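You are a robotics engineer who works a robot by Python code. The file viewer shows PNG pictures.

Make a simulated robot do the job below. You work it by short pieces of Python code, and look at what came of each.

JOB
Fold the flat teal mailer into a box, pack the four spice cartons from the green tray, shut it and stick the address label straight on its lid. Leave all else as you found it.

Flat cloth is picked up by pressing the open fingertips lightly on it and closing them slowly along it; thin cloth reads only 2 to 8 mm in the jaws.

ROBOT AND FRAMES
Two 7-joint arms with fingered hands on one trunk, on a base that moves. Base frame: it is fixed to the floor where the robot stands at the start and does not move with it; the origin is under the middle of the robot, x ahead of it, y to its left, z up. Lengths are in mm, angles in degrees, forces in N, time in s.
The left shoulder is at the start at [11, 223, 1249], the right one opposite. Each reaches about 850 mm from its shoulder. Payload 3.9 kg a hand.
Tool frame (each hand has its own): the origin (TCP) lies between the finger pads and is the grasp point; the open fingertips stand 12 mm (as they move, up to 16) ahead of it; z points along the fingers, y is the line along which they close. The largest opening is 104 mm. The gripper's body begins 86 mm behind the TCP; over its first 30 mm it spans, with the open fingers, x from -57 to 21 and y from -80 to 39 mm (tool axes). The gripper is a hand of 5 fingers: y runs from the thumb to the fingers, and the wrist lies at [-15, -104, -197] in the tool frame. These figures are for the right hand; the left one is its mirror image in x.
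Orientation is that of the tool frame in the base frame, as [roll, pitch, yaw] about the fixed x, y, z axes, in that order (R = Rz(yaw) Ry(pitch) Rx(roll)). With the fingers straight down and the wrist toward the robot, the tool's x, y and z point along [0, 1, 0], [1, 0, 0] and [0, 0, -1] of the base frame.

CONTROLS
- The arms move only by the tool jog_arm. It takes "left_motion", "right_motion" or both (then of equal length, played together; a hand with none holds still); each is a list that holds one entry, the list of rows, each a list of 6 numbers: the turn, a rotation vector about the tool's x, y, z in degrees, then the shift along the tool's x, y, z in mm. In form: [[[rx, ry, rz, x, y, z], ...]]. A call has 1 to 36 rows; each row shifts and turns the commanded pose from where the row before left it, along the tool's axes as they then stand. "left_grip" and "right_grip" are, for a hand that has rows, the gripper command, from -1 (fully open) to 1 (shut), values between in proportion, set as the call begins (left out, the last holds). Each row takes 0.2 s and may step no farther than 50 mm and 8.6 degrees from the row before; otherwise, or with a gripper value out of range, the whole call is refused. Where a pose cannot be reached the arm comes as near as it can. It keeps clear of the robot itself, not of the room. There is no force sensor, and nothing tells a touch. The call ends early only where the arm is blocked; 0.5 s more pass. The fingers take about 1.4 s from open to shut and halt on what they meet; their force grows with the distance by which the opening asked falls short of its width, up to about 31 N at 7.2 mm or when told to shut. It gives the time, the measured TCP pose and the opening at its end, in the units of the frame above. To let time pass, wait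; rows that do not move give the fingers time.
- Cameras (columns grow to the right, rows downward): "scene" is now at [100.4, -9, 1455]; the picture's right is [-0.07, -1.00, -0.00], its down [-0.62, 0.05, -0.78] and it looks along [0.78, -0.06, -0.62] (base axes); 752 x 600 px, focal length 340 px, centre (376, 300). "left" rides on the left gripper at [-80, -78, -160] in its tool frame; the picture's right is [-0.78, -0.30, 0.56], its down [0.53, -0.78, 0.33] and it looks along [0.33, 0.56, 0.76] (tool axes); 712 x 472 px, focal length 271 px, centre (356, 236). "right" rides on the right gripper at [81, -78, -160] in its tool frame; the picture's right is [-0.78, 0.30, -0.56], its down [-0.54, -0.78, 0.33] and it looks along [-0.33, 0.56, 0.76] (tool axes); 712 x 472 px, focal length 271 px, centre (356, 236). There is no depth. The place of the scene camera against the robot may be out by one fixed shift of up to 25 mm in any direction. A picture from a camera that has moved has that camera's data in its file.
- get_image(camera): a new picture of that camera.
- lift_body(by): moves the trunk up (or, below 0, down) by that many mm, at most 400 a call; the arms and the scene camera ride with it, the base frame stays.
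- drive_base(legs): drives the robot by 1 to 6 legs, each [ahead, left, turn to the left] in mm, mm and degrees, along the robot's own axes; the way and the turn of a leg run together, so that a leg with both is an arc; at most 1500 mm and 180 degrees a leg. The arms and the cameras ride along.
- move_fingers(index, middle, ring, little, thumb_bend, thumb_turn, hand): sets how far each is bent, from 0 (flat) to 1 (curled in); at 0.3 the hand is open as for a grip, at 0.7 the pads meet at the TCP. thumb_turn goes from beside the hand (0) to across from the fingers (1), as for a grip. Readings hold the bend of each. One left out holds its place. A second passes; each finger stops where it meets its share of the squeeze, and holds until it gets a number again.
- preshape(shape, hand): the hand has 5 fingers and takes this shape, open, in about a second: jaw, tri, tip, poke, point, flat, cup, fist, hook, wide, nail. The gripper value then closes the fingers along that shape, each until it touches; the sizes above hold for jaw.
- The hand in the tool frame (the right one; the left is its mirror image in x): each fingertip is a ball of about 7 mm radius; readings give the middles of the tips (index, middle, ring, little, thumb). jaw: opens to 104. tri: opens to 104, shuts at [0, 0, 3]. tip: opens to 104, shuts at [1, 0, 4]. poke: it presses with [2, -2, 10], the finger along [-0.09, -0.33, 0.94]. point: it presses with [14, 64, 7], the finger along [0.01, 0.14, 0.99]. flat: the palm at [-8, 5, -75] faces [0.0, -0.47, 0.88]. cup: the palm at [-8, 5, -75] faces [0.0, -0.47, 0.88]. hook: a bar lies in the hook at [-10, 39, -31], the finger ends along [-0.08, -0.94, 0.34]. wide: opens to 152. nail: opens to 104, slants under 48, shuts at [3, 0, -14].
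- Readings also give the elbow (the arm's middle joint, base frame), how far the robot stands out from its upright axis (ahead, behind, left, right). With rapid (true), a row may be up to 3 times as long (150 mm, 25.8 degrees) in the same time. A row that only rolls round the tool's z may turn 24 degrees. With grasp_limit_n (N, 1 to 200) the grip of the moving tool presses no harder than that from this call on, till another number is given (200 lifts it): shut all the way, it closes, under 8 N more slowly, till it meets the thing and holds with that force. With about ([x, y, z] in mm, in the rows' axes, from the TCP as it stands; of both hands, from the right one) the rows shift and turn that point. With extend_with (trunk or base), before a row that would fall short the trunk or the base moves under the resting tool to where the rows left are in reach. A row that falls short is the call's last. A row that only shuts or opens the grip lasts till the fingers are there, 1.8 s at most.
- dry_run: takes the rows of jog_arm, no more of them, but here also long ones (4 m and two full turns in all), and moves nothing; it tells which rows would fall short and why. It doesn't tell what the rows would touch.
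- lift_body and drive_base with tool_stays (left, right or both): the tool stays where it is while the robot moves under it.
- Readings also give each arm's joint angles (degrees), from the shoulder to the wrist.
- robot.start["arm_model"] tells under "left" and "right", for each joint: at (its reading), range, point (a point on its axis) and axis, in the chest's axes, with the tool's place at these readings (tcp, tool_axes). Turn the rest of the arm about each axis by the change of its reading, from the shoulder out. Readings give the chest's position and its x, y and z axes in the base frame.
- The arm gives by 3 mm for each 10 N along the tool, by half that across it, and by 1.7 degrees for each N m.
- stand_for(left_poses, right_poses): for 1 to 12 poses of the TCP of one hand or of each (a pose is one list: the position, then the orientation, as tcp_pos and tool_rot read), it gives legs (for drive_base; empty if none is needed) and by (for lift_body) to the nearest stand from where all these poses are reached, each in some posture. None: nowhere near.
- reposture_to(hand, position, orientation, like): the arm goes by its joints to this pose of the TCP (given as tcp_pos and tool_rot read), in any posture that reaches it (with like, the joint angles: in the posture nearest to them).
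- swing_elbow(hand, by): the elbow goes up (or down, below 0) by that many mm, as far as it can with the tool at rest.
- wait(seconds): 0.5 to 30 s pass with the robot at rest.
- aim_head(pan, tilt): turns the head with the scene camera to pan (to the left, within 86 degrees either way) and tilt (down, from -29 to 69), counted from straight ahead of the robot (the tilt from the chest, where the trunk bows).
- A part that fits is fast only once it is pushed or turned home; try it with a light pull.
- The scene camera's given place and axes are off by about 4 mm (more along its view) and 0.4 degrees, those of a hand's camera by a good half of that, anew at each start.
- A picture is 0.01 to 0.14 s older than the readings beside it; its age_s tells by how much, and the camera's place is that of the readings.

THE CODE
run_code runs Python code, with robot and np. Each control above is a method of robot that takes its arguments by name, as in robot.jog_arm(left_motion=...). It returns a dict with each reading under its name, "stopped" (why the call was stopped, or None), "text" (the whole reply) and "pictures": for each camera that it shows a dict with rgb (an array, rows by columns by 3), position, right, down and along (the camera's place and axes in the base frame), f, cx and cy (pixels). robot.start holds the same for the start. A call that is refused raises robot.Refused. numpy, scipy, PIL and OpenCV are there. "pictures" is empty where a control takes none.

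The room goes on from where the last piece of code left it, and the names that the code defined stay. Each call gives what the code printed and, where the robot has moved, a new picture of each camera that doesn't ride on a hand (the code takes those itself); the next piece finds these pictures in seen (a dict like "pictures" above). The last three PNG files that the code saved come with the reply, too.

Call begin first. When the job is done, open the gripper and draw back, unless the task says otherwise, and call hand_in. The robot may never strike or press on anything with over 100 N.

Request:
begin()

```text
The code runs in /workdir/runs/start0.
clock: 0.0
left_tcp_pos: [606.8, 151.3, 1022.4]
left_tool_rot: [-179.9, -0.1, 90.0]
left_grip_width: 103.8
left_shape: jaw
left_bend: [0.3, 0.3, 0.3, 0.3, 0.3, 0.97]
left_fingertips: [[-6.2, 57.8, 2.3], [10.5, 59.5, 3.7], [27.4, 60.1, -0.1], [42.6, 57.0, -19.0], [-0.3, -58.4, 2.2]]
left_joint angles: [51.4, 12.4, -26.2, 84.2, 17.1, -91.8, 24.0]
left_elbow: [271.9, 285.5, 1059.7]
right_tcp_pos: [437.4, -342.7, 997.5]
right_tool_rot: [-179.9, -0.2, 90.0]
right_grip_width: 103.6
right_shape: jaw
right_bend: [0.3, 0.3, 0.3, 0.3, 0.3, 0.97]
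right_fingertips: [[5.7, 57.8, 3.0], [-11.0, 59.3, 4.2], [-28.0, 58.9, 1.2], [-44.0, 56.5, -18.1], [-0.3, -59.7, 1.8]]
right_joint angles: [19.4, 24.0, 11.7, 119.8, 27.1, -103.9, 2.5]
right_elbow: [126.2, -360.0, 970.3]
trunk travel left (down, up): [-362.0, 29.0]
robot x, y, heading: [-0.8, 1.3, -0.2]
stands out: [684.0, 324.0, 355.0, 426.0]
chest position: [-27.9, -1.0, 1247.5]
chest axes: [[1.0, 0.0, -0.0054], [0.0, 1.0, 0.0007], [0.0054, -0.0007, 1.0]]
head pan, tilt: [-4.2, 38.4]
at 0 s; pictures: scene
```

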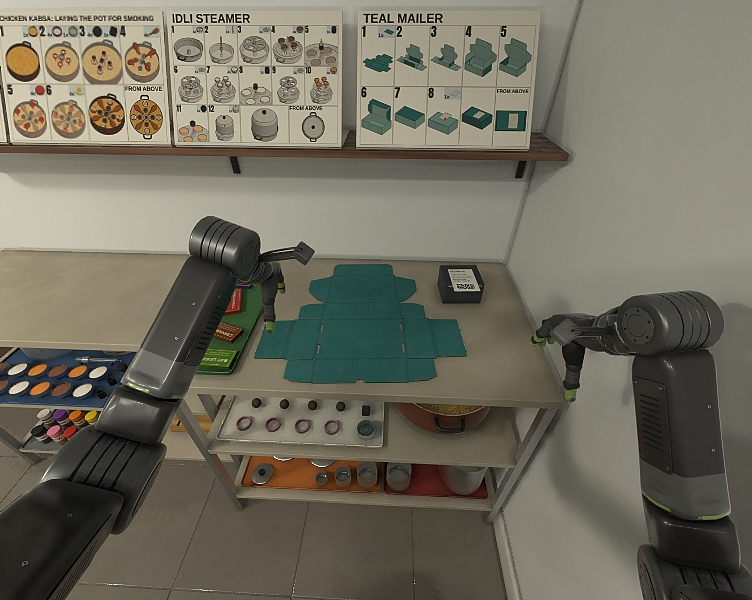

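```python
from PIL import Image
import json
print(robot.start.keys())
p=robot.start['pictures']['scene']
print({k:v for k,v in p.items() if k!='rgb'})
im=Image.fromarray(p['rgb'])
im.crop((350,0,550,160)).resize((1200,960),Image.LANCZOS).save('guide.png')
l=robot.get_image(camera='left'); r=robot.get_image(camera='right')
print(l.keys())
Image.fromarray(l['pictures']['left']['rgb']).save('l.png')
Image.fromarray(r['pictures']['right']['rgb']).save('r.png')
print(robot.start['arm_model'])
```

```text
dict_keys(['stopped', 'text', 'clock', 'left_tcp_pos', 'left_tool_rot', 'left_grip_width', 'left_shape', 'left_bend', 'left_fingertips', 'left_joint angles', 'left_elbow', 'right_tcp_pos', 'right_tool_rot', 'right_grip_width', 'right_shape', 'right_bend', 'right_fingertips', 'right_joint angles', 'right_elbow', 'trunk travel left (down, up)', 'robot x, y, heading', 'stands out', 'chest position', 'chest axes', 'head pan, tilt', 'pictures', 'arm_model'])
{'position': array([ 100.4,   -9. , 1455. ]), 'right': array([-7.370e-02, -9.973e-01, -3.000e-04]), 'down': array([-0.6231,  0.0463, -0.7808]), 'along': array([ 0.7787, -0.0573, -0.6248]), 'f': 339.5, 'cx': 376.0, 'cy': 300.0, 'age_s': 0.035}
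dict_keys(['stopped', 'text', 'taken', 'pictures'])
{'left': {'at': [51.42, 12.39, -26.15, 84.17, 17.12, -91.8, 23.99], 'range': [[-66.0, 170.0], [-23.0, 147.0], [-147.0, 147.0], [2.0, 144.0], [-164.0, 164.0], [-115.0, 115.0], [-172.0, 172.0]], 'point': [[38.3, 154.4, 0.5], [38.3, 224.0, 0.5], [113.4, 245.0, -59.3], [301.3, 285.5, -185.9], [383.7, 251.4, -143.3], [529.1, 167.9, -24.3], [562.5, 167.9, -68.0]], 'axis': [[0.0, -1.0, 0.0007], [0.6225, 0.0006, 0.7826], [-0.7644, -0.2142, 0.6082], [-0.1236, -0.877, -0.4642], [-0.7072, 0.4061, -0.5788], [-0.3231, -0.9138, -0.2463], [-0.6064, 0.0001, 0.7952]], 'slides': [False, False, False, False, False, False, False], 'tcp': [634.7, 152.8, -220.9], 'tool_axes': [[-0.0002, 1.0, -0.0003], [1.0, 0.0002, 0.0057], [0.0057, -0.0003, -1.0]]}, 'right': {'at': [19.36, 24.02, 11.66, 119.82, 27.05, -103.86, 2.51], 'range': [[-66.0, 170.0], [-23.0, 147.0], [-147.0, 147.0], [2.0, 144.0], [-164.0, 164.0], [-115.0, 115.0], [-172.0, 172.0]], 'point': [[38.3, -152.6, 0.7], [38.3, -222.1, 0.8], [68.1, -262.2, -83.8], [155.8, -359.4, -273.2], [230.6, -364.2, -208.8], [359.4, -355.3, -48.8], [392.7, -355.4, -92.5]], 'axis': [[0.0, -1.0, 0.0007], [-0.943, -0.0002, -0.3328], [0.304, -0.4077, -0.861], [-0.3233, -0.8943, 0.3093], [0.6263, 0.0429, 0.7784], [0.0347, -0.999, 0.027], [0.6061, -0.0005, -0.7954]], 'slides': [False, False, False, False, False, False, False], 'tcp': [464.9, -340.5, -245.4], 'tool_axes': [[0.0, 1.0, -0.0005], [1.0, 0.0, 0.0054], [0.0054, -0.0005, -1.0]]}}
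at 0 s; pictures: guide.png, l.png, r.png
```

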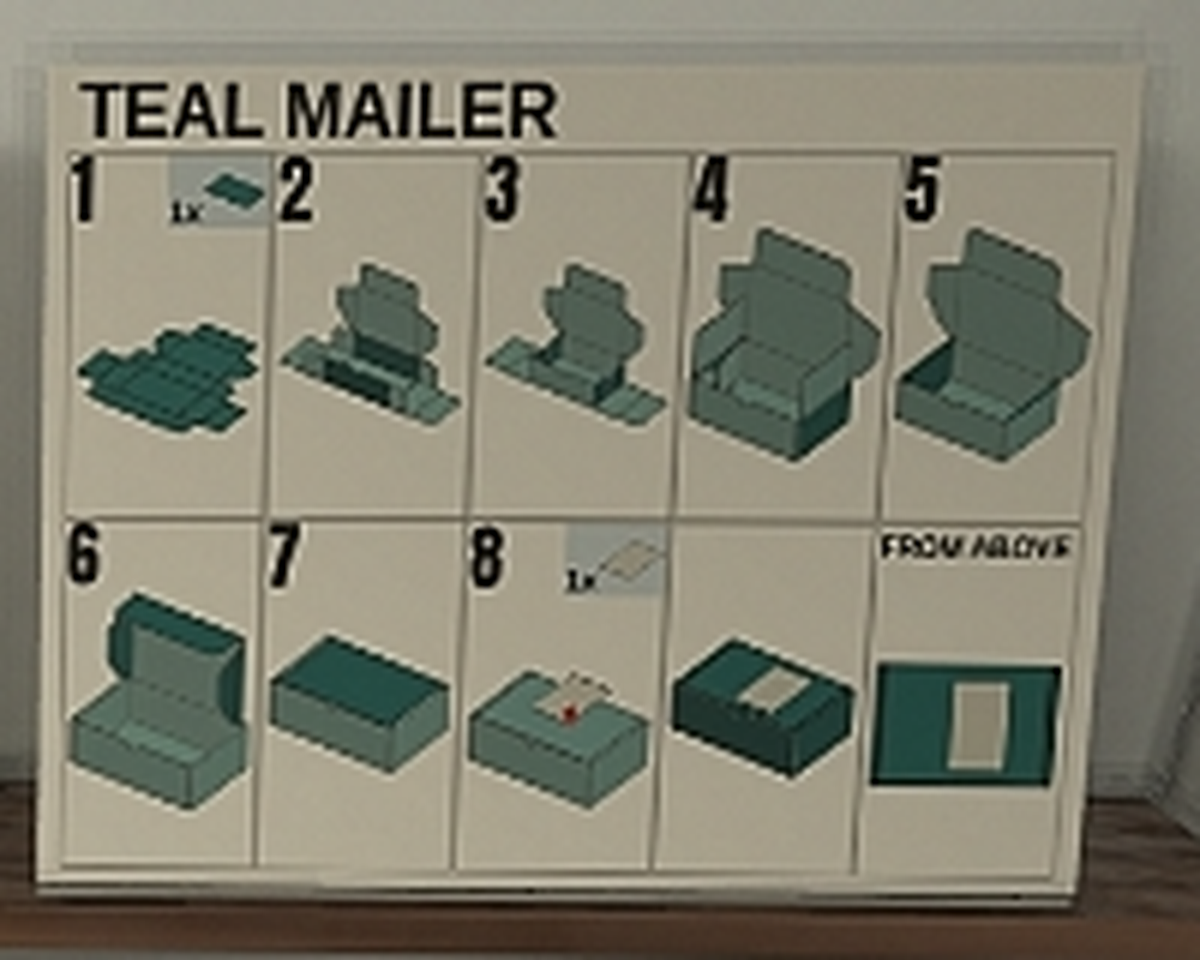

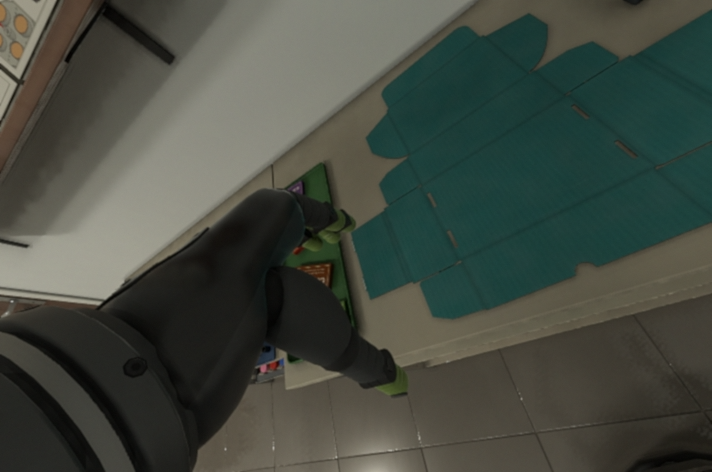

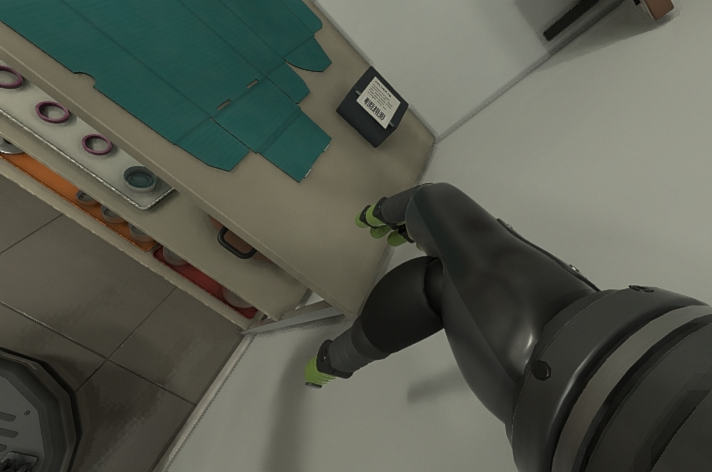

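```python
import cv2, time
from scipy.spatial.transform import Rotation as Rot
np.set_printoptions(precision=1,suppress=True,linewidth=160)
def snap(cam):
    return robot.get_image(camera=cam)['pictures'][cam]
def ray(p,u,v):
    d=np.array(p['along'])+np.array(p['right'])*(u-p['cx'])/p['f']+np.array(p['down'])*(v-p['cy'])/p['f']
    return np.array(p['position'],float), d/np.linalg.norm(d)
def onz(p,u,v,z):
    o,d=ray(p,u,v); return o+d*(z-o[2])/d[2]
def proj(p,X):
    X=np.array(X,float)-p['position']
    z=X@p['along']
    return np.stack([p['cx']+p['f']*(X@p['right'])/z, p['cy']+p['f']*(X@p['down'])/z],-1)
def tri(obs):
    A=np.zeros((3,3));b=np.zeros(3);rs=[]
    for p,u,v in obs:
        o,d=ray(p,u,v);M=np.eye(3)-np.outer(d,d);A+=M;b+=M@o;rs.append((o,M))
    X=np.linalg.solve(A,b)
    return X,[round(float(np.linalg.norm(M@(X-o))),1) for o,M in rs]
def crop(p,box,s,name,grid=0,gain=1.0):
    x0,y0,x1,y1=box
    a=p['rgb'][y0:y1,x0:x1]
    a=cv2.resize(a,None,fx=s,fy=s,interpolation=cv2.INTER_CUBIC)
    a=np.clip(a.astype(float)*gain,0,255).astype(np.uint8).copy()
    if grid:
        for x in range((x0//grid+1)*grid,x1,grid):
            X=int((x-x0+.5)*s);cv2.line(a,(X,0),(X,8),(255,255,0),1);cv2.putText(a,str(x),(X-12,20),0,.4,(255,255,0),1)
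        for y in range((y0//grid+1)*grid,y1,grid):
            Y=int((y-y0+.5)*s);cv2.line(a,(0,Y),(8,Y),(255,255,0),1);cv2.putText(a,str(y),(10,Y+4),0,.4,(255,255,0),1)
    Image.fromarray(a).save(name)
S0=robot.start['pictures']['scene'];L0=l['pictures']['left'];R0=r['pictures']['right']
crop(S0,(190,240,510,410),4,'a.png',20,1.3)
crop(L0,(280,0,712,340),3,'b.png',20,1.6)
crop(R0,(0,0,440,240),3,'c.png',20,1.6)
```

```text
at 0 s; pictures: a.png, b.png, c.png
```

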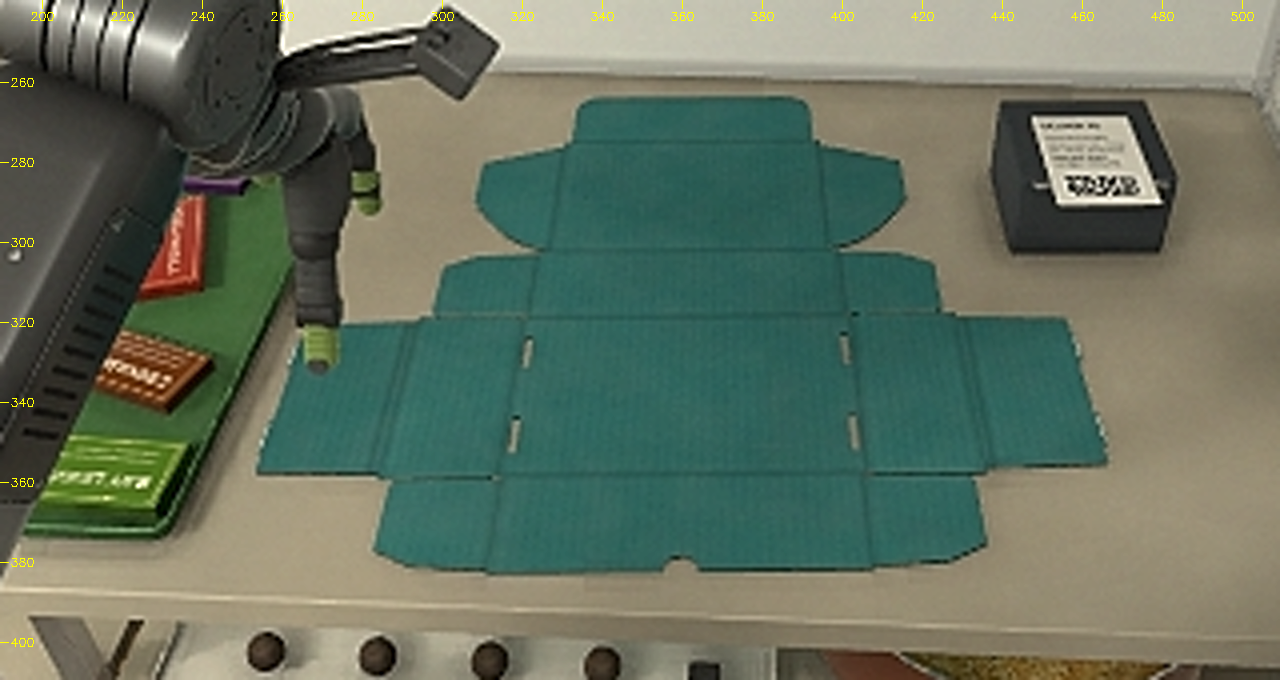

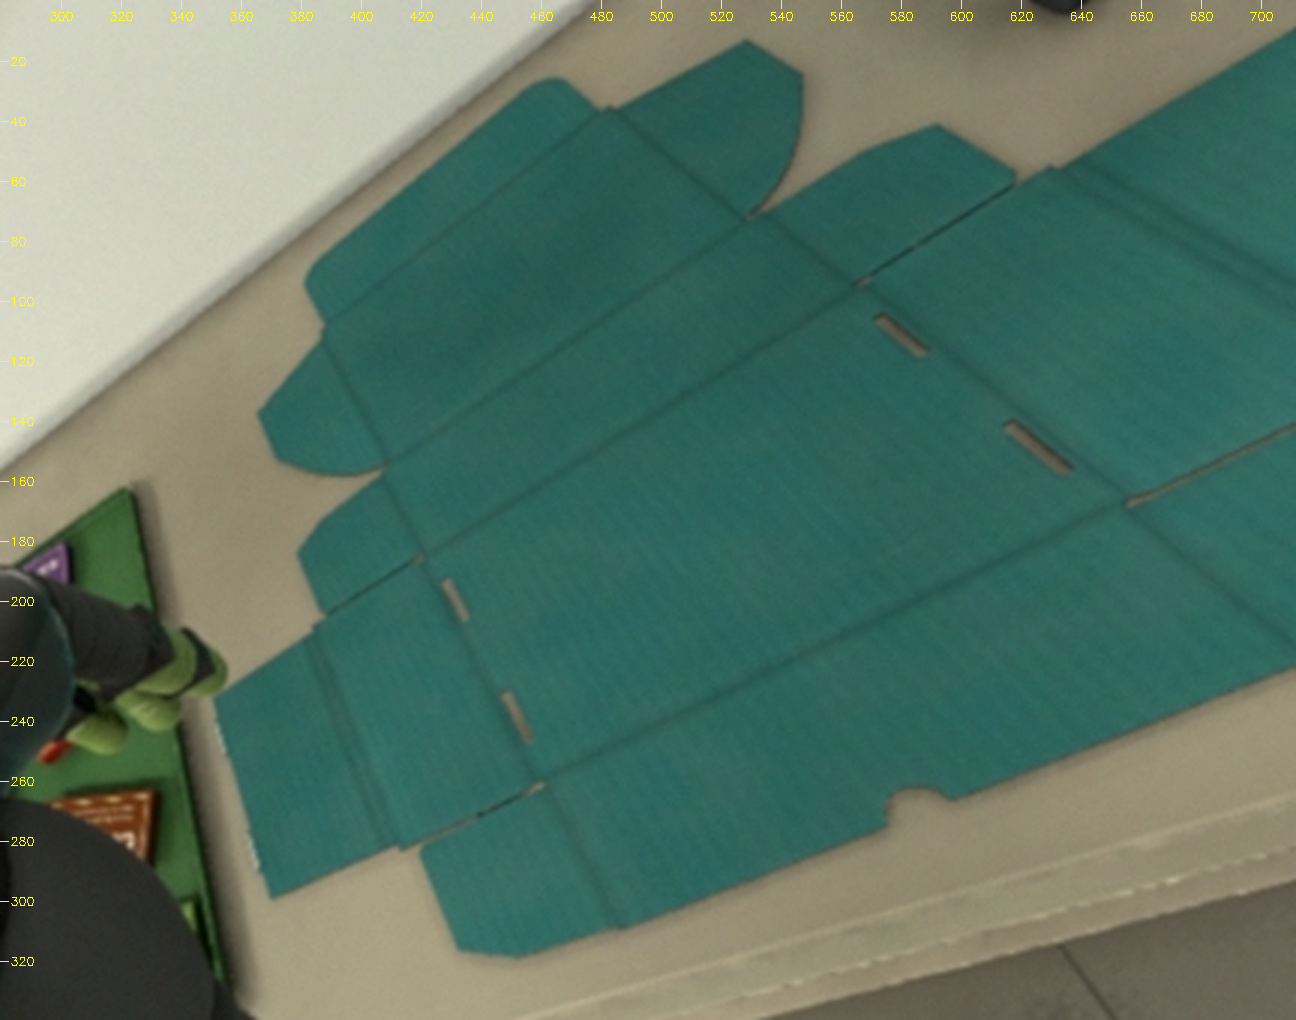

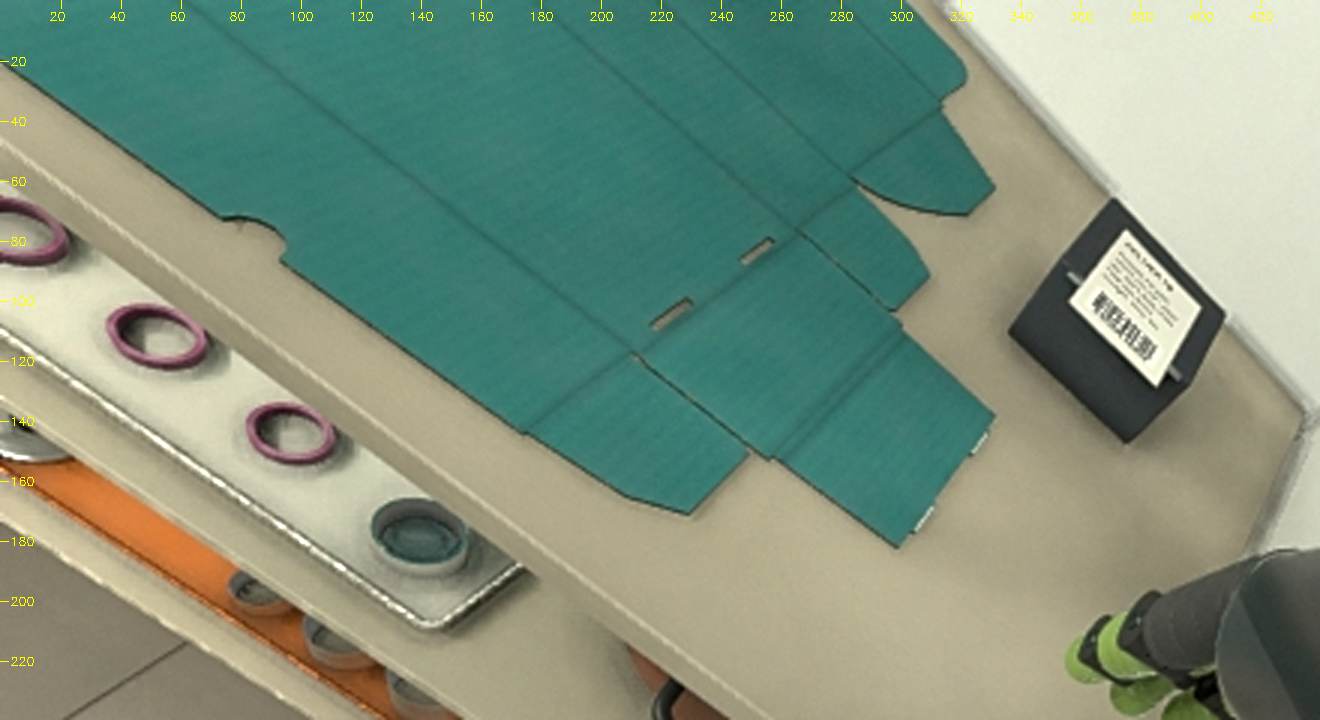

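```python
def cS(x,y): return (S0,190+x/4-.0,240+y/4-.0)
def cL(x,y): return (L0,280+x/3-.0,y/3-.0)
def cR(x,y): return (R0,x/3-.0,y/3-.0)
for n,o in dict(RB=[cS(845,349),cL(901,334),cR(757,251)],RF=[cS(854,432),cL(1039,447),cR(672,314)],LB=[cS(528,352),cL(456,600)],LF=[cS(514,436),cL(517,717)],
  c1=[cS(864,474),cL(1130,503),cR(636,357)],c2=[cS(846,314),cL(860,283),cR(797,230)]).items():
    print(n,tri(o), tri(o[1:]) if len(o)>2 else '')
```

```text
RB (array([ 779.3, -132.4,  793. ]), [12.2, 5.6, 7.2]) (array([ 777.9, -134.2,  785.1]), [0.2, 0.2])
RF (array([ 698.7, -127.4,  794.8]), [12.2, 5.9, 7.6]) (array([ 697.5, -129.3,  785.4]), [0.8, 0.8])
LB (array([752.5,  86.7, 845.9]), [2.9, 2.9]) 
LF (array([689.8,  92.8, 834.7]), [2.4, 2.4]) 
c1 (array([ 662.2, -129.7,  794.4]), [12.8, 6.1, 8.4]) (array([ 660.6, -132.3,  783.9]), [1.0, 1.0])
c2 (array([ 815. , -138.7,  793.9]), [12.3, 5.6, 7.1]) (array([ 813.2, -140.9,  786.8]), [0.1, 0.1])
at 0 s; pictures: none, as the robot has not moved
```

```python
def ortho(p,z,xr,yr,s,name=None,gain=1.4,grid=50):
    # picture: up = +x, left = +y
    H=int((xr[1]-xr[0])*s);W=int((yr[1]-yr[0])*s)
    xs=xr[1]-(np.arange(H)+.5)/s; ys=yr[1]-(np.arange(W)+.5)/s
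    X=np.stack(list(np.meshgrid(xs,ys,indexing='ij'))+[np.full((H,W),z)],-1)
    uv=proj(p,X).astype(np.float32)-0.5
    a=cv2.remap(p['rgb'],uv[...,0],uv[...,1],cv2.INTER_CUBIC)
    a[((X-p['position'])@p['along'])<=0]=0
    a=np.clip(a.astype(float)*gain,0,255).astype(np.uint8).copy()
    if grid:
        for x in range(int(np.ceil(xr[0]/grid))*grid,int(xr[1]),grid):
            Y=int((xr[1]-x)*s);cv2.line(a,(0,Y),(10,Y),(255,255,0),1);cv2.putText(a,str(x),(12,Y+4),0,.4,(255,255,0),1)
            for y in range(int(np.ceil(yr[0]/grid))*grid,int(yr[1]),grid):
                cv2.circle(a,(int((yr[1]-y)*s),Y),1,(255,255,0),-1)
        for y in range(int(np.ceil(yr[0]/grid))*grid,int(yr[1]),grid):
            Xp=int((yr[1]-y)*s);cv2.line(a,(Xp,0),(Xp,10),(255,255,0),1);cv2.putText(a,str(y),(Xp-12,22),0,.4,(255,255,0),1)
    if name: Image.fromarray(a).save(name)
    return a
ortho(L0,785,(500,1150),(-450,350),1.5,'a.png')
ortho(R0,785,(500,1150),(-450,350),1.5,'b.png')
ortho(S0,785,(500,1150),(-450,350),1.5,'c.png');
```

```text
at 0 s; pictures: a.png, b.png, c.png
```

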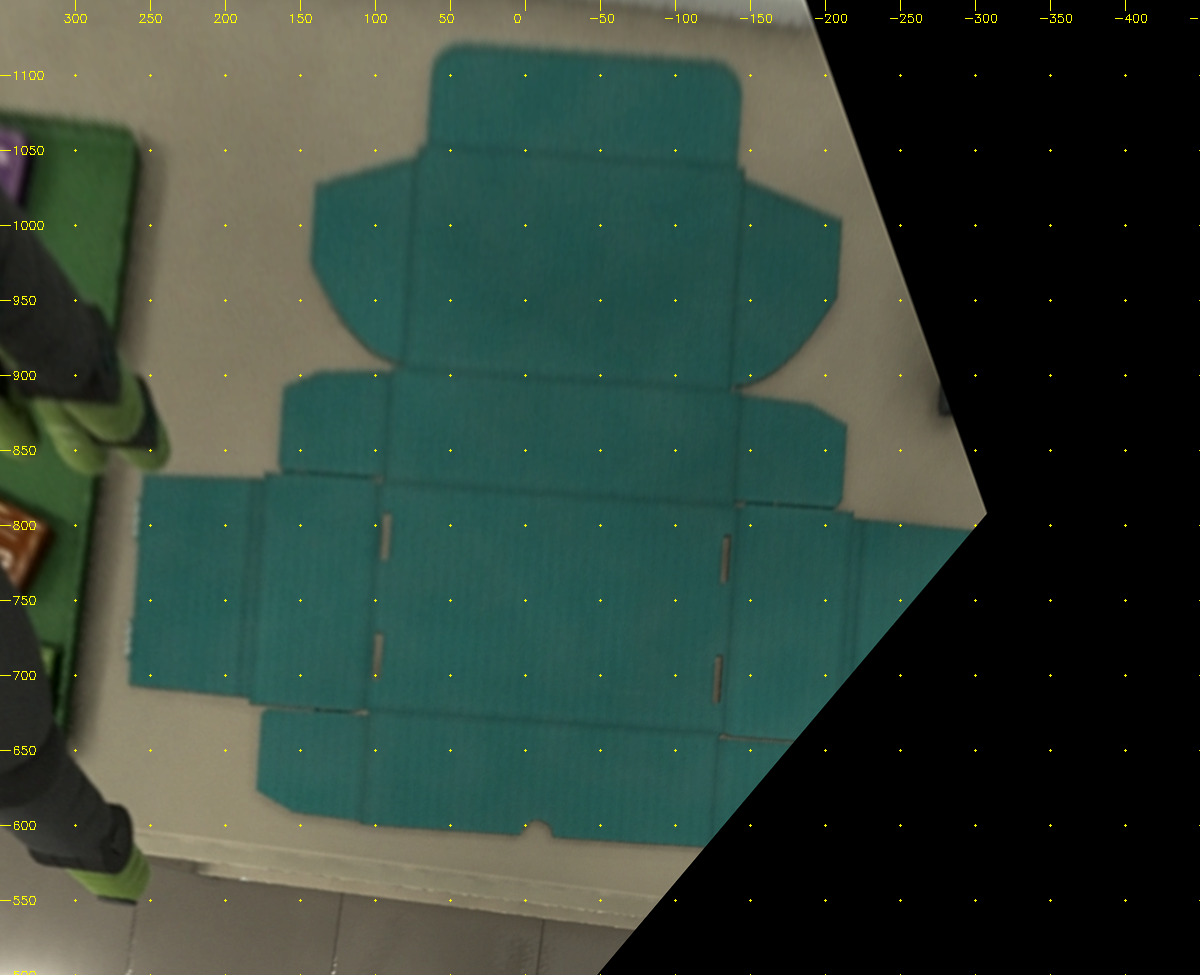

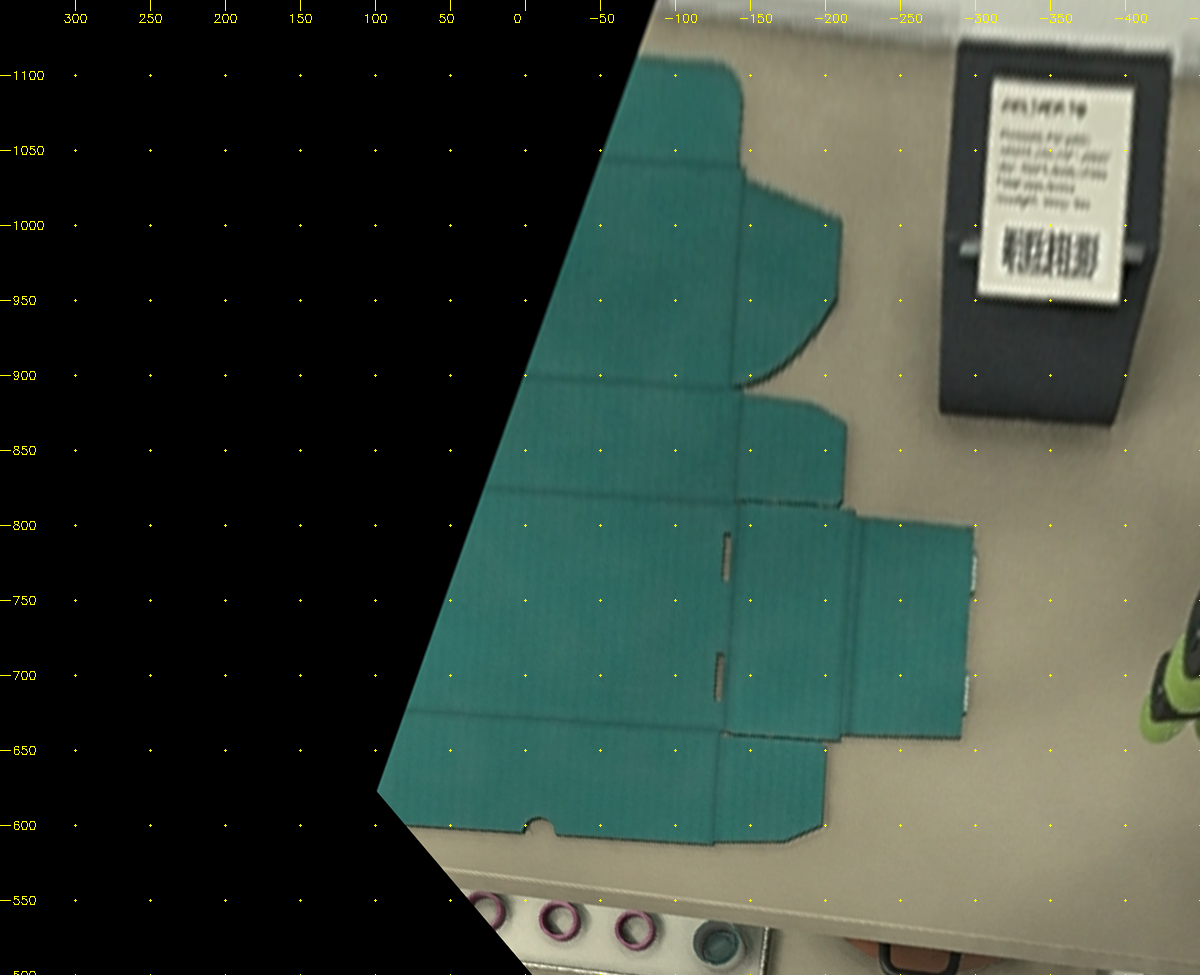

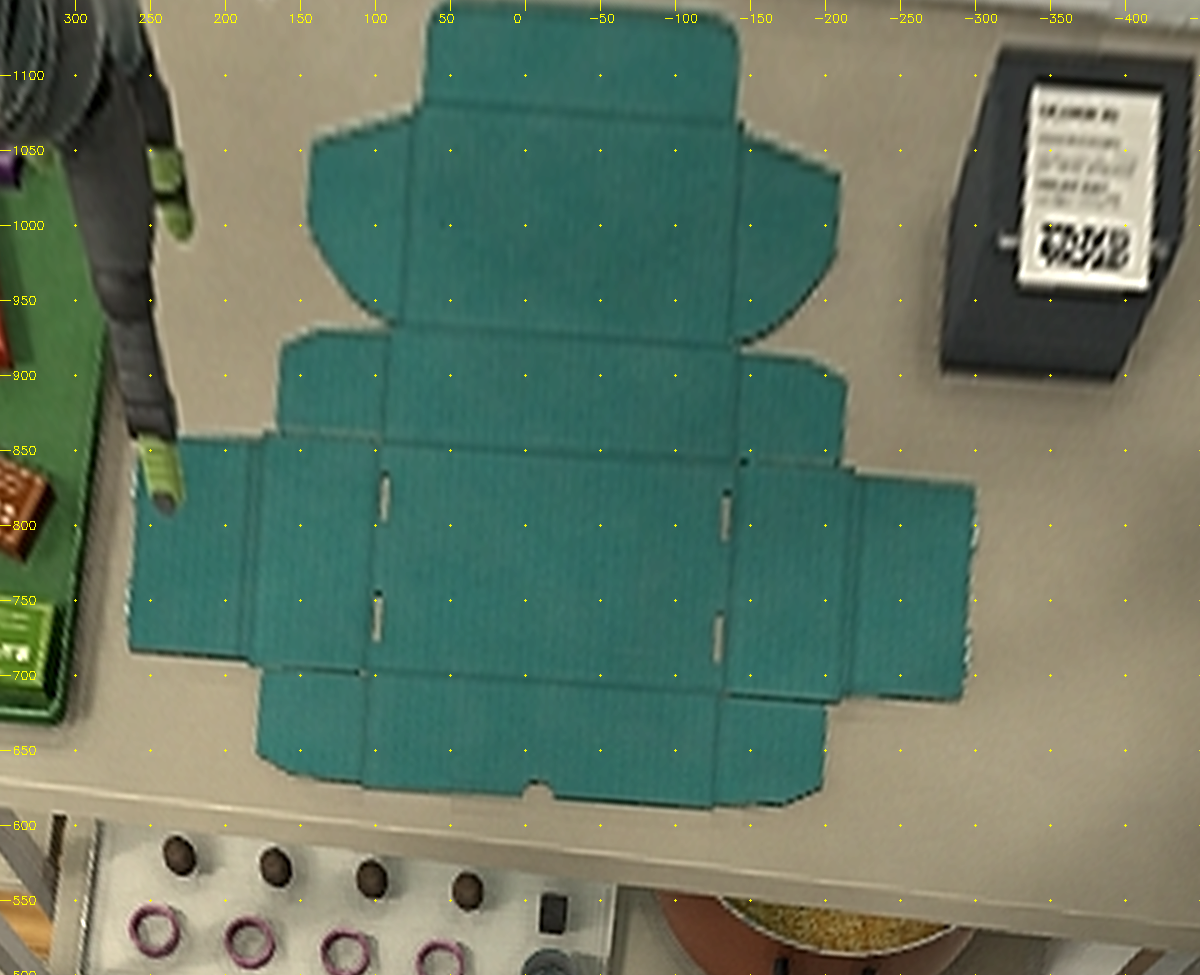

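```python
ST=dict(robot.start)
def upd(r):
    global ST
    for k,v in r.items():
        if k not in('pictures',): ST[k]=v
    if r.get('stopped'): print('STOPPED:',r['stopped'])
    return r
def RPY(a): return Rot.from_euler('xyz',a,degrees=True).as_matrix()
def toRPY(R): return Rot.from_matrix(R).as_euler('xyz',degrees=True)
def pose(h): return np.array(ST[h+'_tcp_pos'],float),RPY(ST[h+'_tool_rot'])
def Rx(a): return Rot.from_euler('x',a,degrees=True).as_matrix()
def Ry(a): return Rot.from_euler('y',a,degrees=True).as_matrix()
def Rz(a): return Rot.from_euler('z',a,degrees=True).as_matrix()
DOWN=np.array([[0,1,0],[1,0,0],[0,0,-1.]]).T
def nseg(a,b,v,w):
    return max(1,int(np.ceil(max(np.linalg.norm(b[0]-a[0])/v,np.degrees(np.linalg.norm(Rot.from_matrix(a[1].T@b[1]).as_rotvec()))/w)-1e-6)))
def interp(a,b,n):
    rv=Rot.from_matrix(a[1].T@b[1]).as_rotvec()
    return [(a[0]+(b[0]-a[0])*t,a[1]@Rot.from_rotvec(rv*t).as_matrix()) for t in np.arange(1,n+1)/n]
def torows(start,ps):
    rows=[];p,R=start
    for q,Q in ps:
        rows.append([float(x) for x in np.r_[np.degrees(Rot.from_matrix(R.T@Q).as_rotvec()),R.T@(q-p)]]);p,R=q,Q
    return rows
def show(h=None):
    for hh in ([h] if h else ['left','right']):
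        print(hh,np.array(ST[hh+'_tcp_pos']),np.array(ST[hh+'_tool_rot']),'w',ST[hh+'_grip_width'],'J',np.array(ST[hh+'_joint angles']).round(0),'elb',np.array(ST[hh+'_elbow']).round(0))
for uv in [(507,262),(570,403),(190,388),(300,257),(500,512),(520,598)]:
    print(uv,onz(S0,*uv,785),onz(S0,*uv,0))
for uv in [(437,140),(350,318),(243,335)]:
    print(uv,onz(R0,*uv,785),onz(R0,*uv,0))
print(robot.stand_for(left_poses=[[800,100,795,180,0,90],[600,100,795,180,0,90]],right_poses=[[900,-100,795,180,0,90],[600,-100,795,180,0,90]])['text'])
```

```text
(507, 262) [1122.5 -566.5  785. ] [ 2320.  -1219.8     0. ]
(570, 403) [ 526.1 -485.6  785. ] [ 1024.8 -1044.1    -0. ]
(190, 388) [633.1 396.9 785. ] [1257.3  872.6   -0. ]
(300, 257) [1214.2  195.   785. ] [2519.1  434.     0. ]
(500, 512) [ 318.8 -245.5  785. ] [ 574.8 -522.5    0. ]
(520, 598) [ 202.9 -233.8  785. ] [ 323.1 -497.2    0. ]
(437, 140) [1081.4 -554.6  785. ] [ 2594.5 -1171.2     0. ]
(350, 318) [ 494.7 -464.8  785. ] [ 776.7 -892.8    0. ]
(243, 335) [ 410.  -329.1  785. ] [ 514.3 -472.5    0. ]
legs: [[150.0, -75.0, 0.0], [0.0, 0.0, 15.0]]
by: -300.0
at 0 s; pictures: scene
```

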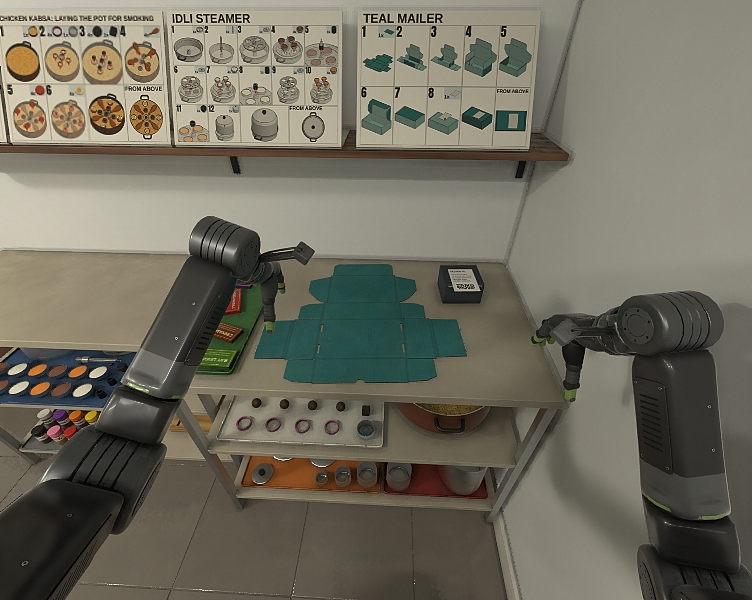

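```python
CMD={}
def jog(paths,grips=None,hold=0,quiet=False,**kw):
    """paths: {hand:[poses]} equal length; starts from measured pose"""
    n=max(len(v) for v in paths.values())
    paths={h:list(v)+[v[-1]]*(n-len(v)+hold) for h,v in paths.items()}
    n+=hold;i=0
    while i<n:
        a=dict(kw)
        for h,v in paths.items():
            st=CMD.get(h) or pose(h)
            a[h+'_motion']=[torows(st,v[i:i+36])]
            if grips and h in grips and i==0: a[h+'_grip']=float(grips[h])
        r=upd(robot.jog_arm(**a))
        for h,v in paths.items(): CMD[h]=None
        if r['stopped']:
            print(r['text'][:600]);break
        i+=36
    if not quiet:
        for h in paths: show(h)
    return r
def path(h,wps,v=30,w=7):
    cur=CMD.get(h) or pose(h);out=[]
    for q in wps:
        if not isinstance(q,tuple): q=(q,cur[1])
        q=(np.array(q[0],float),q[1])
        out+=interp(cur,q,nseg(cur,q,v,w));cur=q
    return out
def go(h,*wps,v=30,w=7,grip=None,**kw):
    return jog({h:path(h,wps,v,w)},None if grip is None else {h:grip},**kw)
r=go('right',([437,-200,1020],DOWN))
print(r['text'])
r=upd(robot.drive_base(legs=[[150,30,-4]]))
print(r['text'])
```

```text
right [ 435.7 -198.5 1021.6] [-179.9   -0.2   90. ] w 103.6 J [  27.   13.  -10.  127.   12. -114.   17.] elb [ 170. -294.  974.]
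clock: 2.2
left_tcp_pos: [607.2, 151.9, 1022.7]
left_tool_rot: [-179.9, -0.1, 90.0]
left_grip_width: 103.8
left_shape: jaw
left_bend: [0.3, 0.3, 0.3, 0.3, 0.3, 0.97]
left_fingertips: [[-6.2, 57.8, 2.3], [10.5, 59.5, 3.7], [27.4, 60.1, -0.1], [42.6, 57.0, -19.0], [-0.3, -58.4, 2.2]]
left_joint angles: [51.4, 12.4, -26.2, 84.1, 17.1, -91.8, 24.0]
left_elbow: [271.9, 285.5, 1059.7]
right_tcp_pos: [435.7, -198.5, 1021.6]
right_tool_rot: [-179.9, -0.2, 90.0]
right_grip_width: 103.6
right_shape: jaw
right_bend: [0.3, 0.3, 0.3, 0.3, 0.3, 0.97]
right_fingertips: [[5.7, 57.8, 3.0], [-11.0, 59.3, 4.2], [-28.0, 58.9, 1.2], [-44.0, 56.5, -18.1], [-0.3, -59.7, 1.8]]
right_joint angles: [27.3, 12.9, -10.0, 126.6, 11.8, -113.8, 17.2]
right_elbow: [169.9, -294.5, 973.6]
right joints allow a turn about the tool's z of: [10.0, -230.0]
trunk travel left (down, up): [-362.0, 29.0]
robot x, y, heading: [-0.8, 1.3, -0.2]
stands out: [684.0, 324.0, 356.0, 354.0]
chest position: [-27.1, -1.1, 1247.2]
chest axes: [[1.0, 0.0, -0.0055], [0.0, 1.0, 0.0002], [0.0055, -0.0002, 1.0]]
head pan, tilt: [-4.2, 38.4]
clock: 4.4
left_tcp_pos: [765.2, 132.8, 1023.4]
left_tool_rot: [-179.9, 0.0, 86.0]
left_grip_width: 103.9
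left_shape: jaw
left_bend: [0.3, 0.3, 0.3, 0.3, 0.3, 0.97]
left_fingertips: [[-6.2, 57.8, 2.3], [10.5, 59.5, 3.7], [27.4, 60.1, -0.1], [42.6, 57.0, -19.0], [-0.3, -58.4, 2.2]]
left_joint angles: [51.4, 12.4, -26.2, 84.3, 17.1, -91.9, 24.0]
left_elbow: [440.0, 292.0, 1059.9]
right_tcp_pos: [569.4, -204.0, 1022.0]
right_tool_rot: [179.9, -0.1, 86.1]
right_grip_width: 103.8
right_shape: jaw
right_bend: [0.3, 0.3, 0.3, 0.3, 0.3, 0.97]
right_fingertips: [[5.7, 57.8, 3.0], [-11.0, 59.3, 4.2], [-28.0, 58.9, 1.2], [-44.0, 56.5, -18.1], [-0.3, -59.7, 1.8]]
right_joint angles: [27.3, 13.0, -10.1, 126.7, 11.7, -113.9, 17.2]
right_elbow: [301.6, -278.2, 973.1]
trunk travel left (down, up): [-362.0, 29.0]
robot x, y, heading: [146.4, 22.0, -3.8]
stands out: [683.0, 324.0, 356.0, 354.0]
chest position: [121.3, 25.8, 1248.4]
chest axes: [[0.9975, -0.0699, -0.0053], [0.0699, 0.9976, 0.0001], [0.0053, -0.0005, 1.0]]
head pan, tilt: [-4.2, 38.4]
at 4 s; pictures: scene
```

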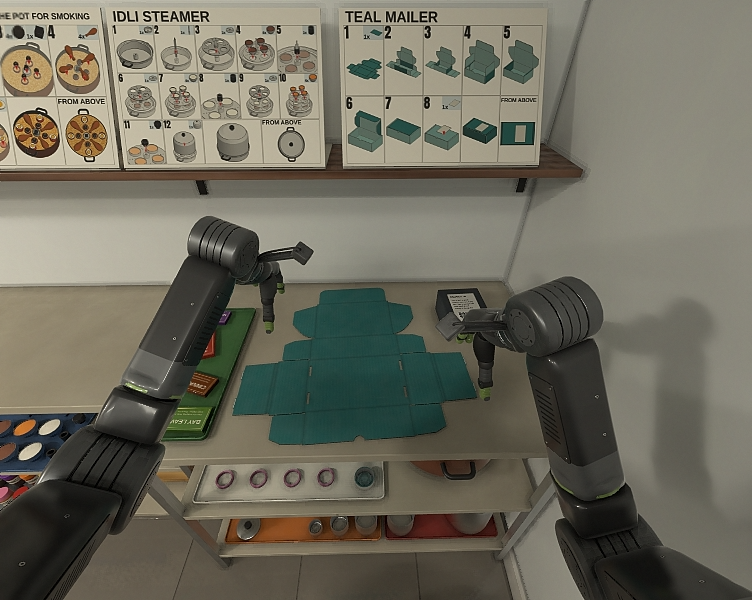

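```python
S1=seen['scene']
print(tri([(S0,358,11),(S1,339,7)]),tri([(S0,529,149),(S1,539,166)]),tri([(S0,356,148),(S1,342,165)]),tri([(S0,570,153),(S1,585,170)]))
L1=snap('left');R1=snap('right')
Image.fromarray(np.vstack([L1['rgb'],R1['rgb']])).save('a.png')
ortho(L1,785,(500,1150),(-450,550),1.2,'b.png')
ortho(R1,785,(500,1150),(-450,550),1.2,'c.png');
```

```text
(array([1068.3,  -41.2, 1485. ]), [0.6, 0.6]) (array([ 914.7, -428.6, 1233.2]), [0.7, 0.7]) (array([1061.9,  -27.6, 1206.6]), [1.4, 1.4]) (array([ 885.8, -513.9, 1230.4]), [0.7, 0.7])
at 4 s; pictures: a.png, b.png, c.png
```

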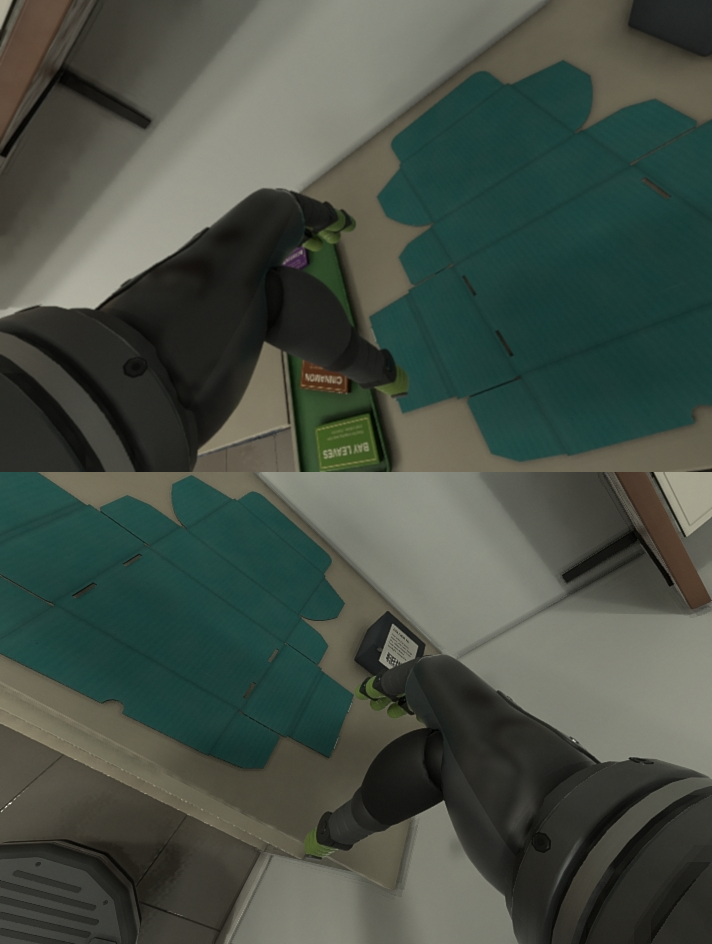

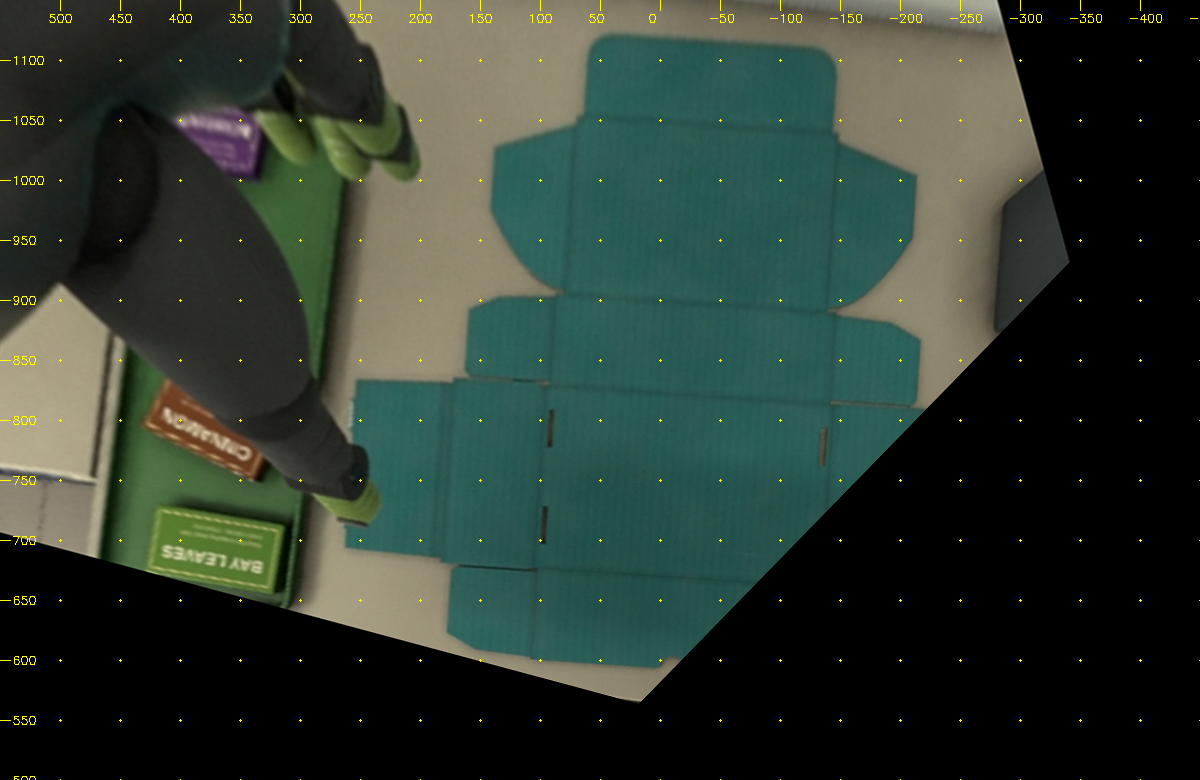

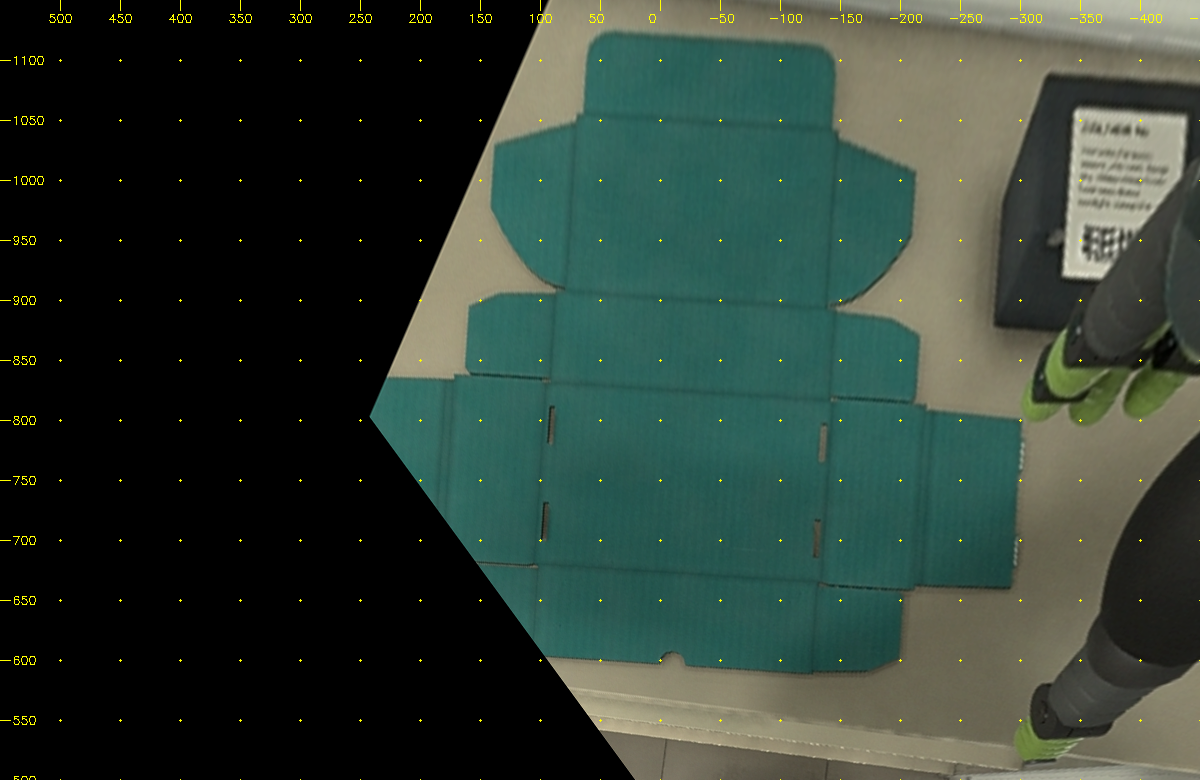

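```python
Rg=Rz(-25)@Ry(-55)@DOWN
print(Rg@np.array([.33,.56,.76]))
go('left',([740,100,1120],Rz(-10)@Ry(-25)@DOWN),([780,20,1280],Rg),([840,-50,1300],Rg))
p=snap('left');print(p['position']);crop(p,(0,0,712,472),2,'a.png',gain=1.2)
```

```text
[ 1.  -0.1  0. ]
left [ 839.3  -48.9 1300.8] [125.2  -0.3  65. ] w 103.9 J [ 69.   6. -38.  80.  10. -46.  31.] elb [ 489.  243. 1145.]
[ 645.1  -48.5 1329. ]
at 9 s; pictures: scene, a.png
```

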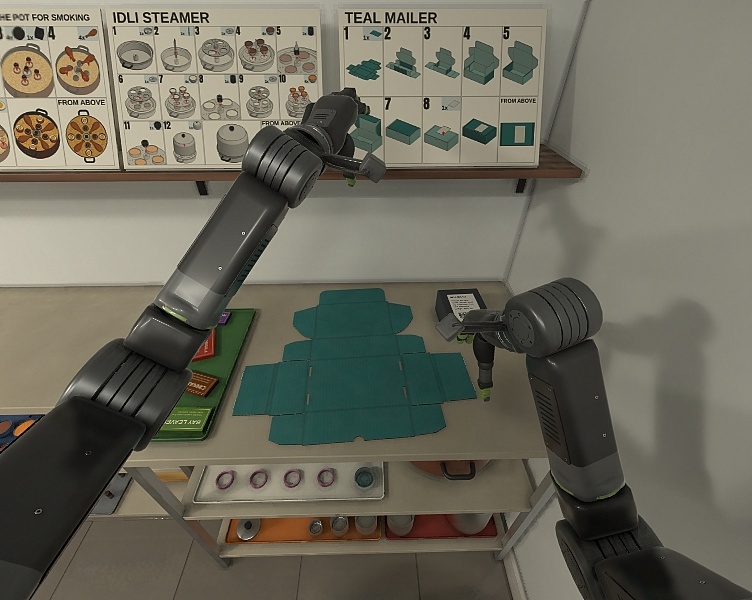

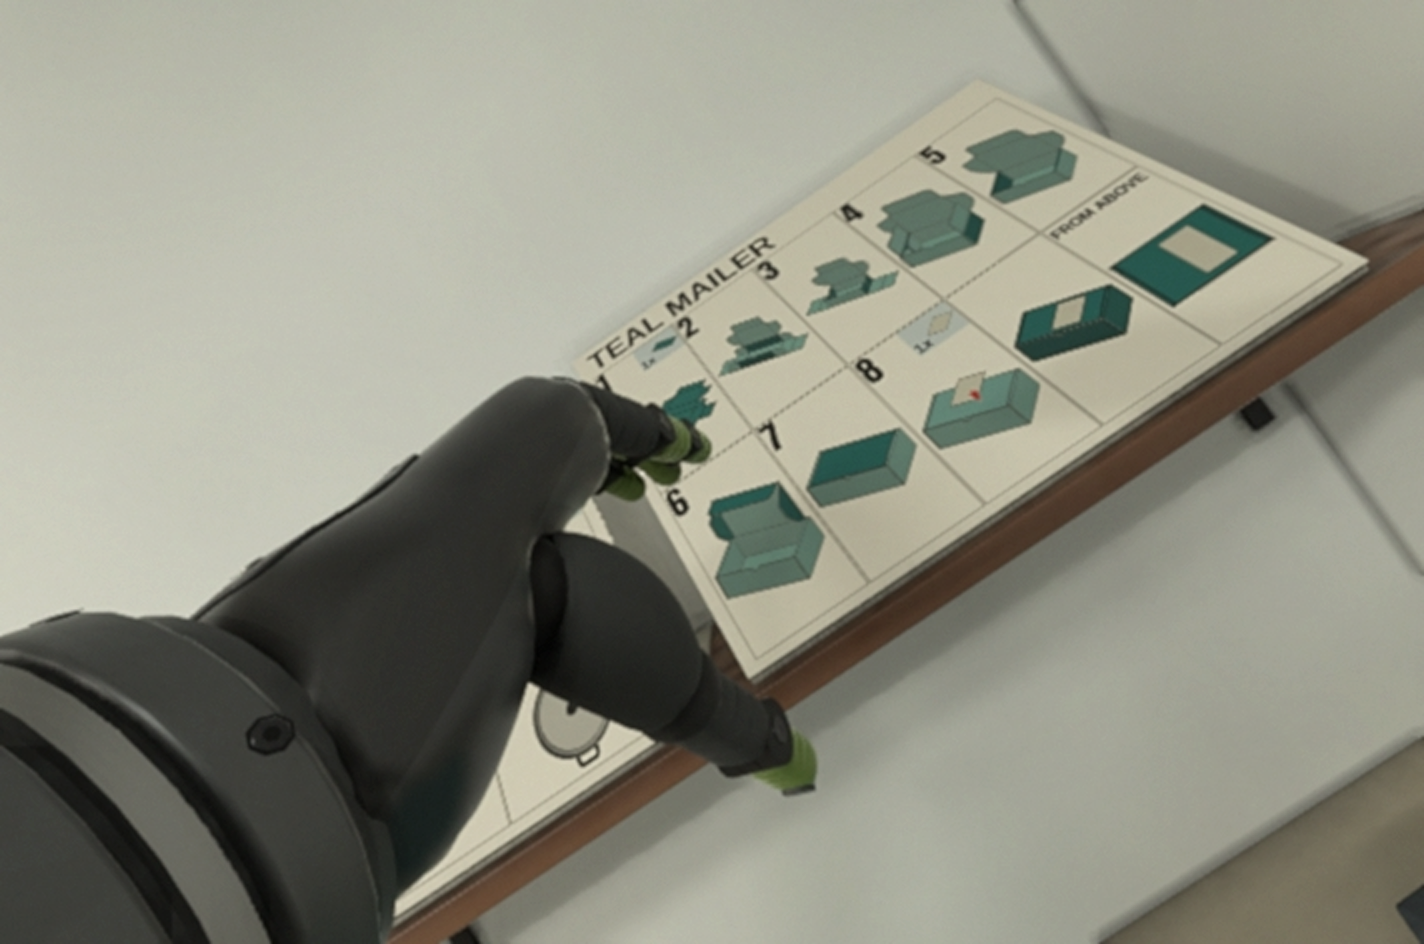

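```python
src=np.float32([[568,350],[978,80],[1368,262],[752,680]])/2
dst=np.float32([[0,0],[1500,0],[1500,1050],[0,1050]])
a=cv2.warpPerspective(p['rgb'],cv2.getPerspectiveTransform(src,dst),(1500,1050),flags=cv2.INTER_CUBIC)
Image.fromarray(a).save('a.png')
crop(S1,(335,0,555,175),6,'b.png')
go('left',([740,100,1120],Rz(-10)@Ry(-25)@DOWN),([720,150,1000],Rz(-4)@DOWN))
```

```text
left [ 721.2  148.8 1001. ] [-179.9    0.1   86.1] w 103.9 J [ 49.  25. -37.  96.  27. -91.  36.] elb [ 421.  356. 1060.]
at 12 s; pictures: scene, a.png, b.png
```

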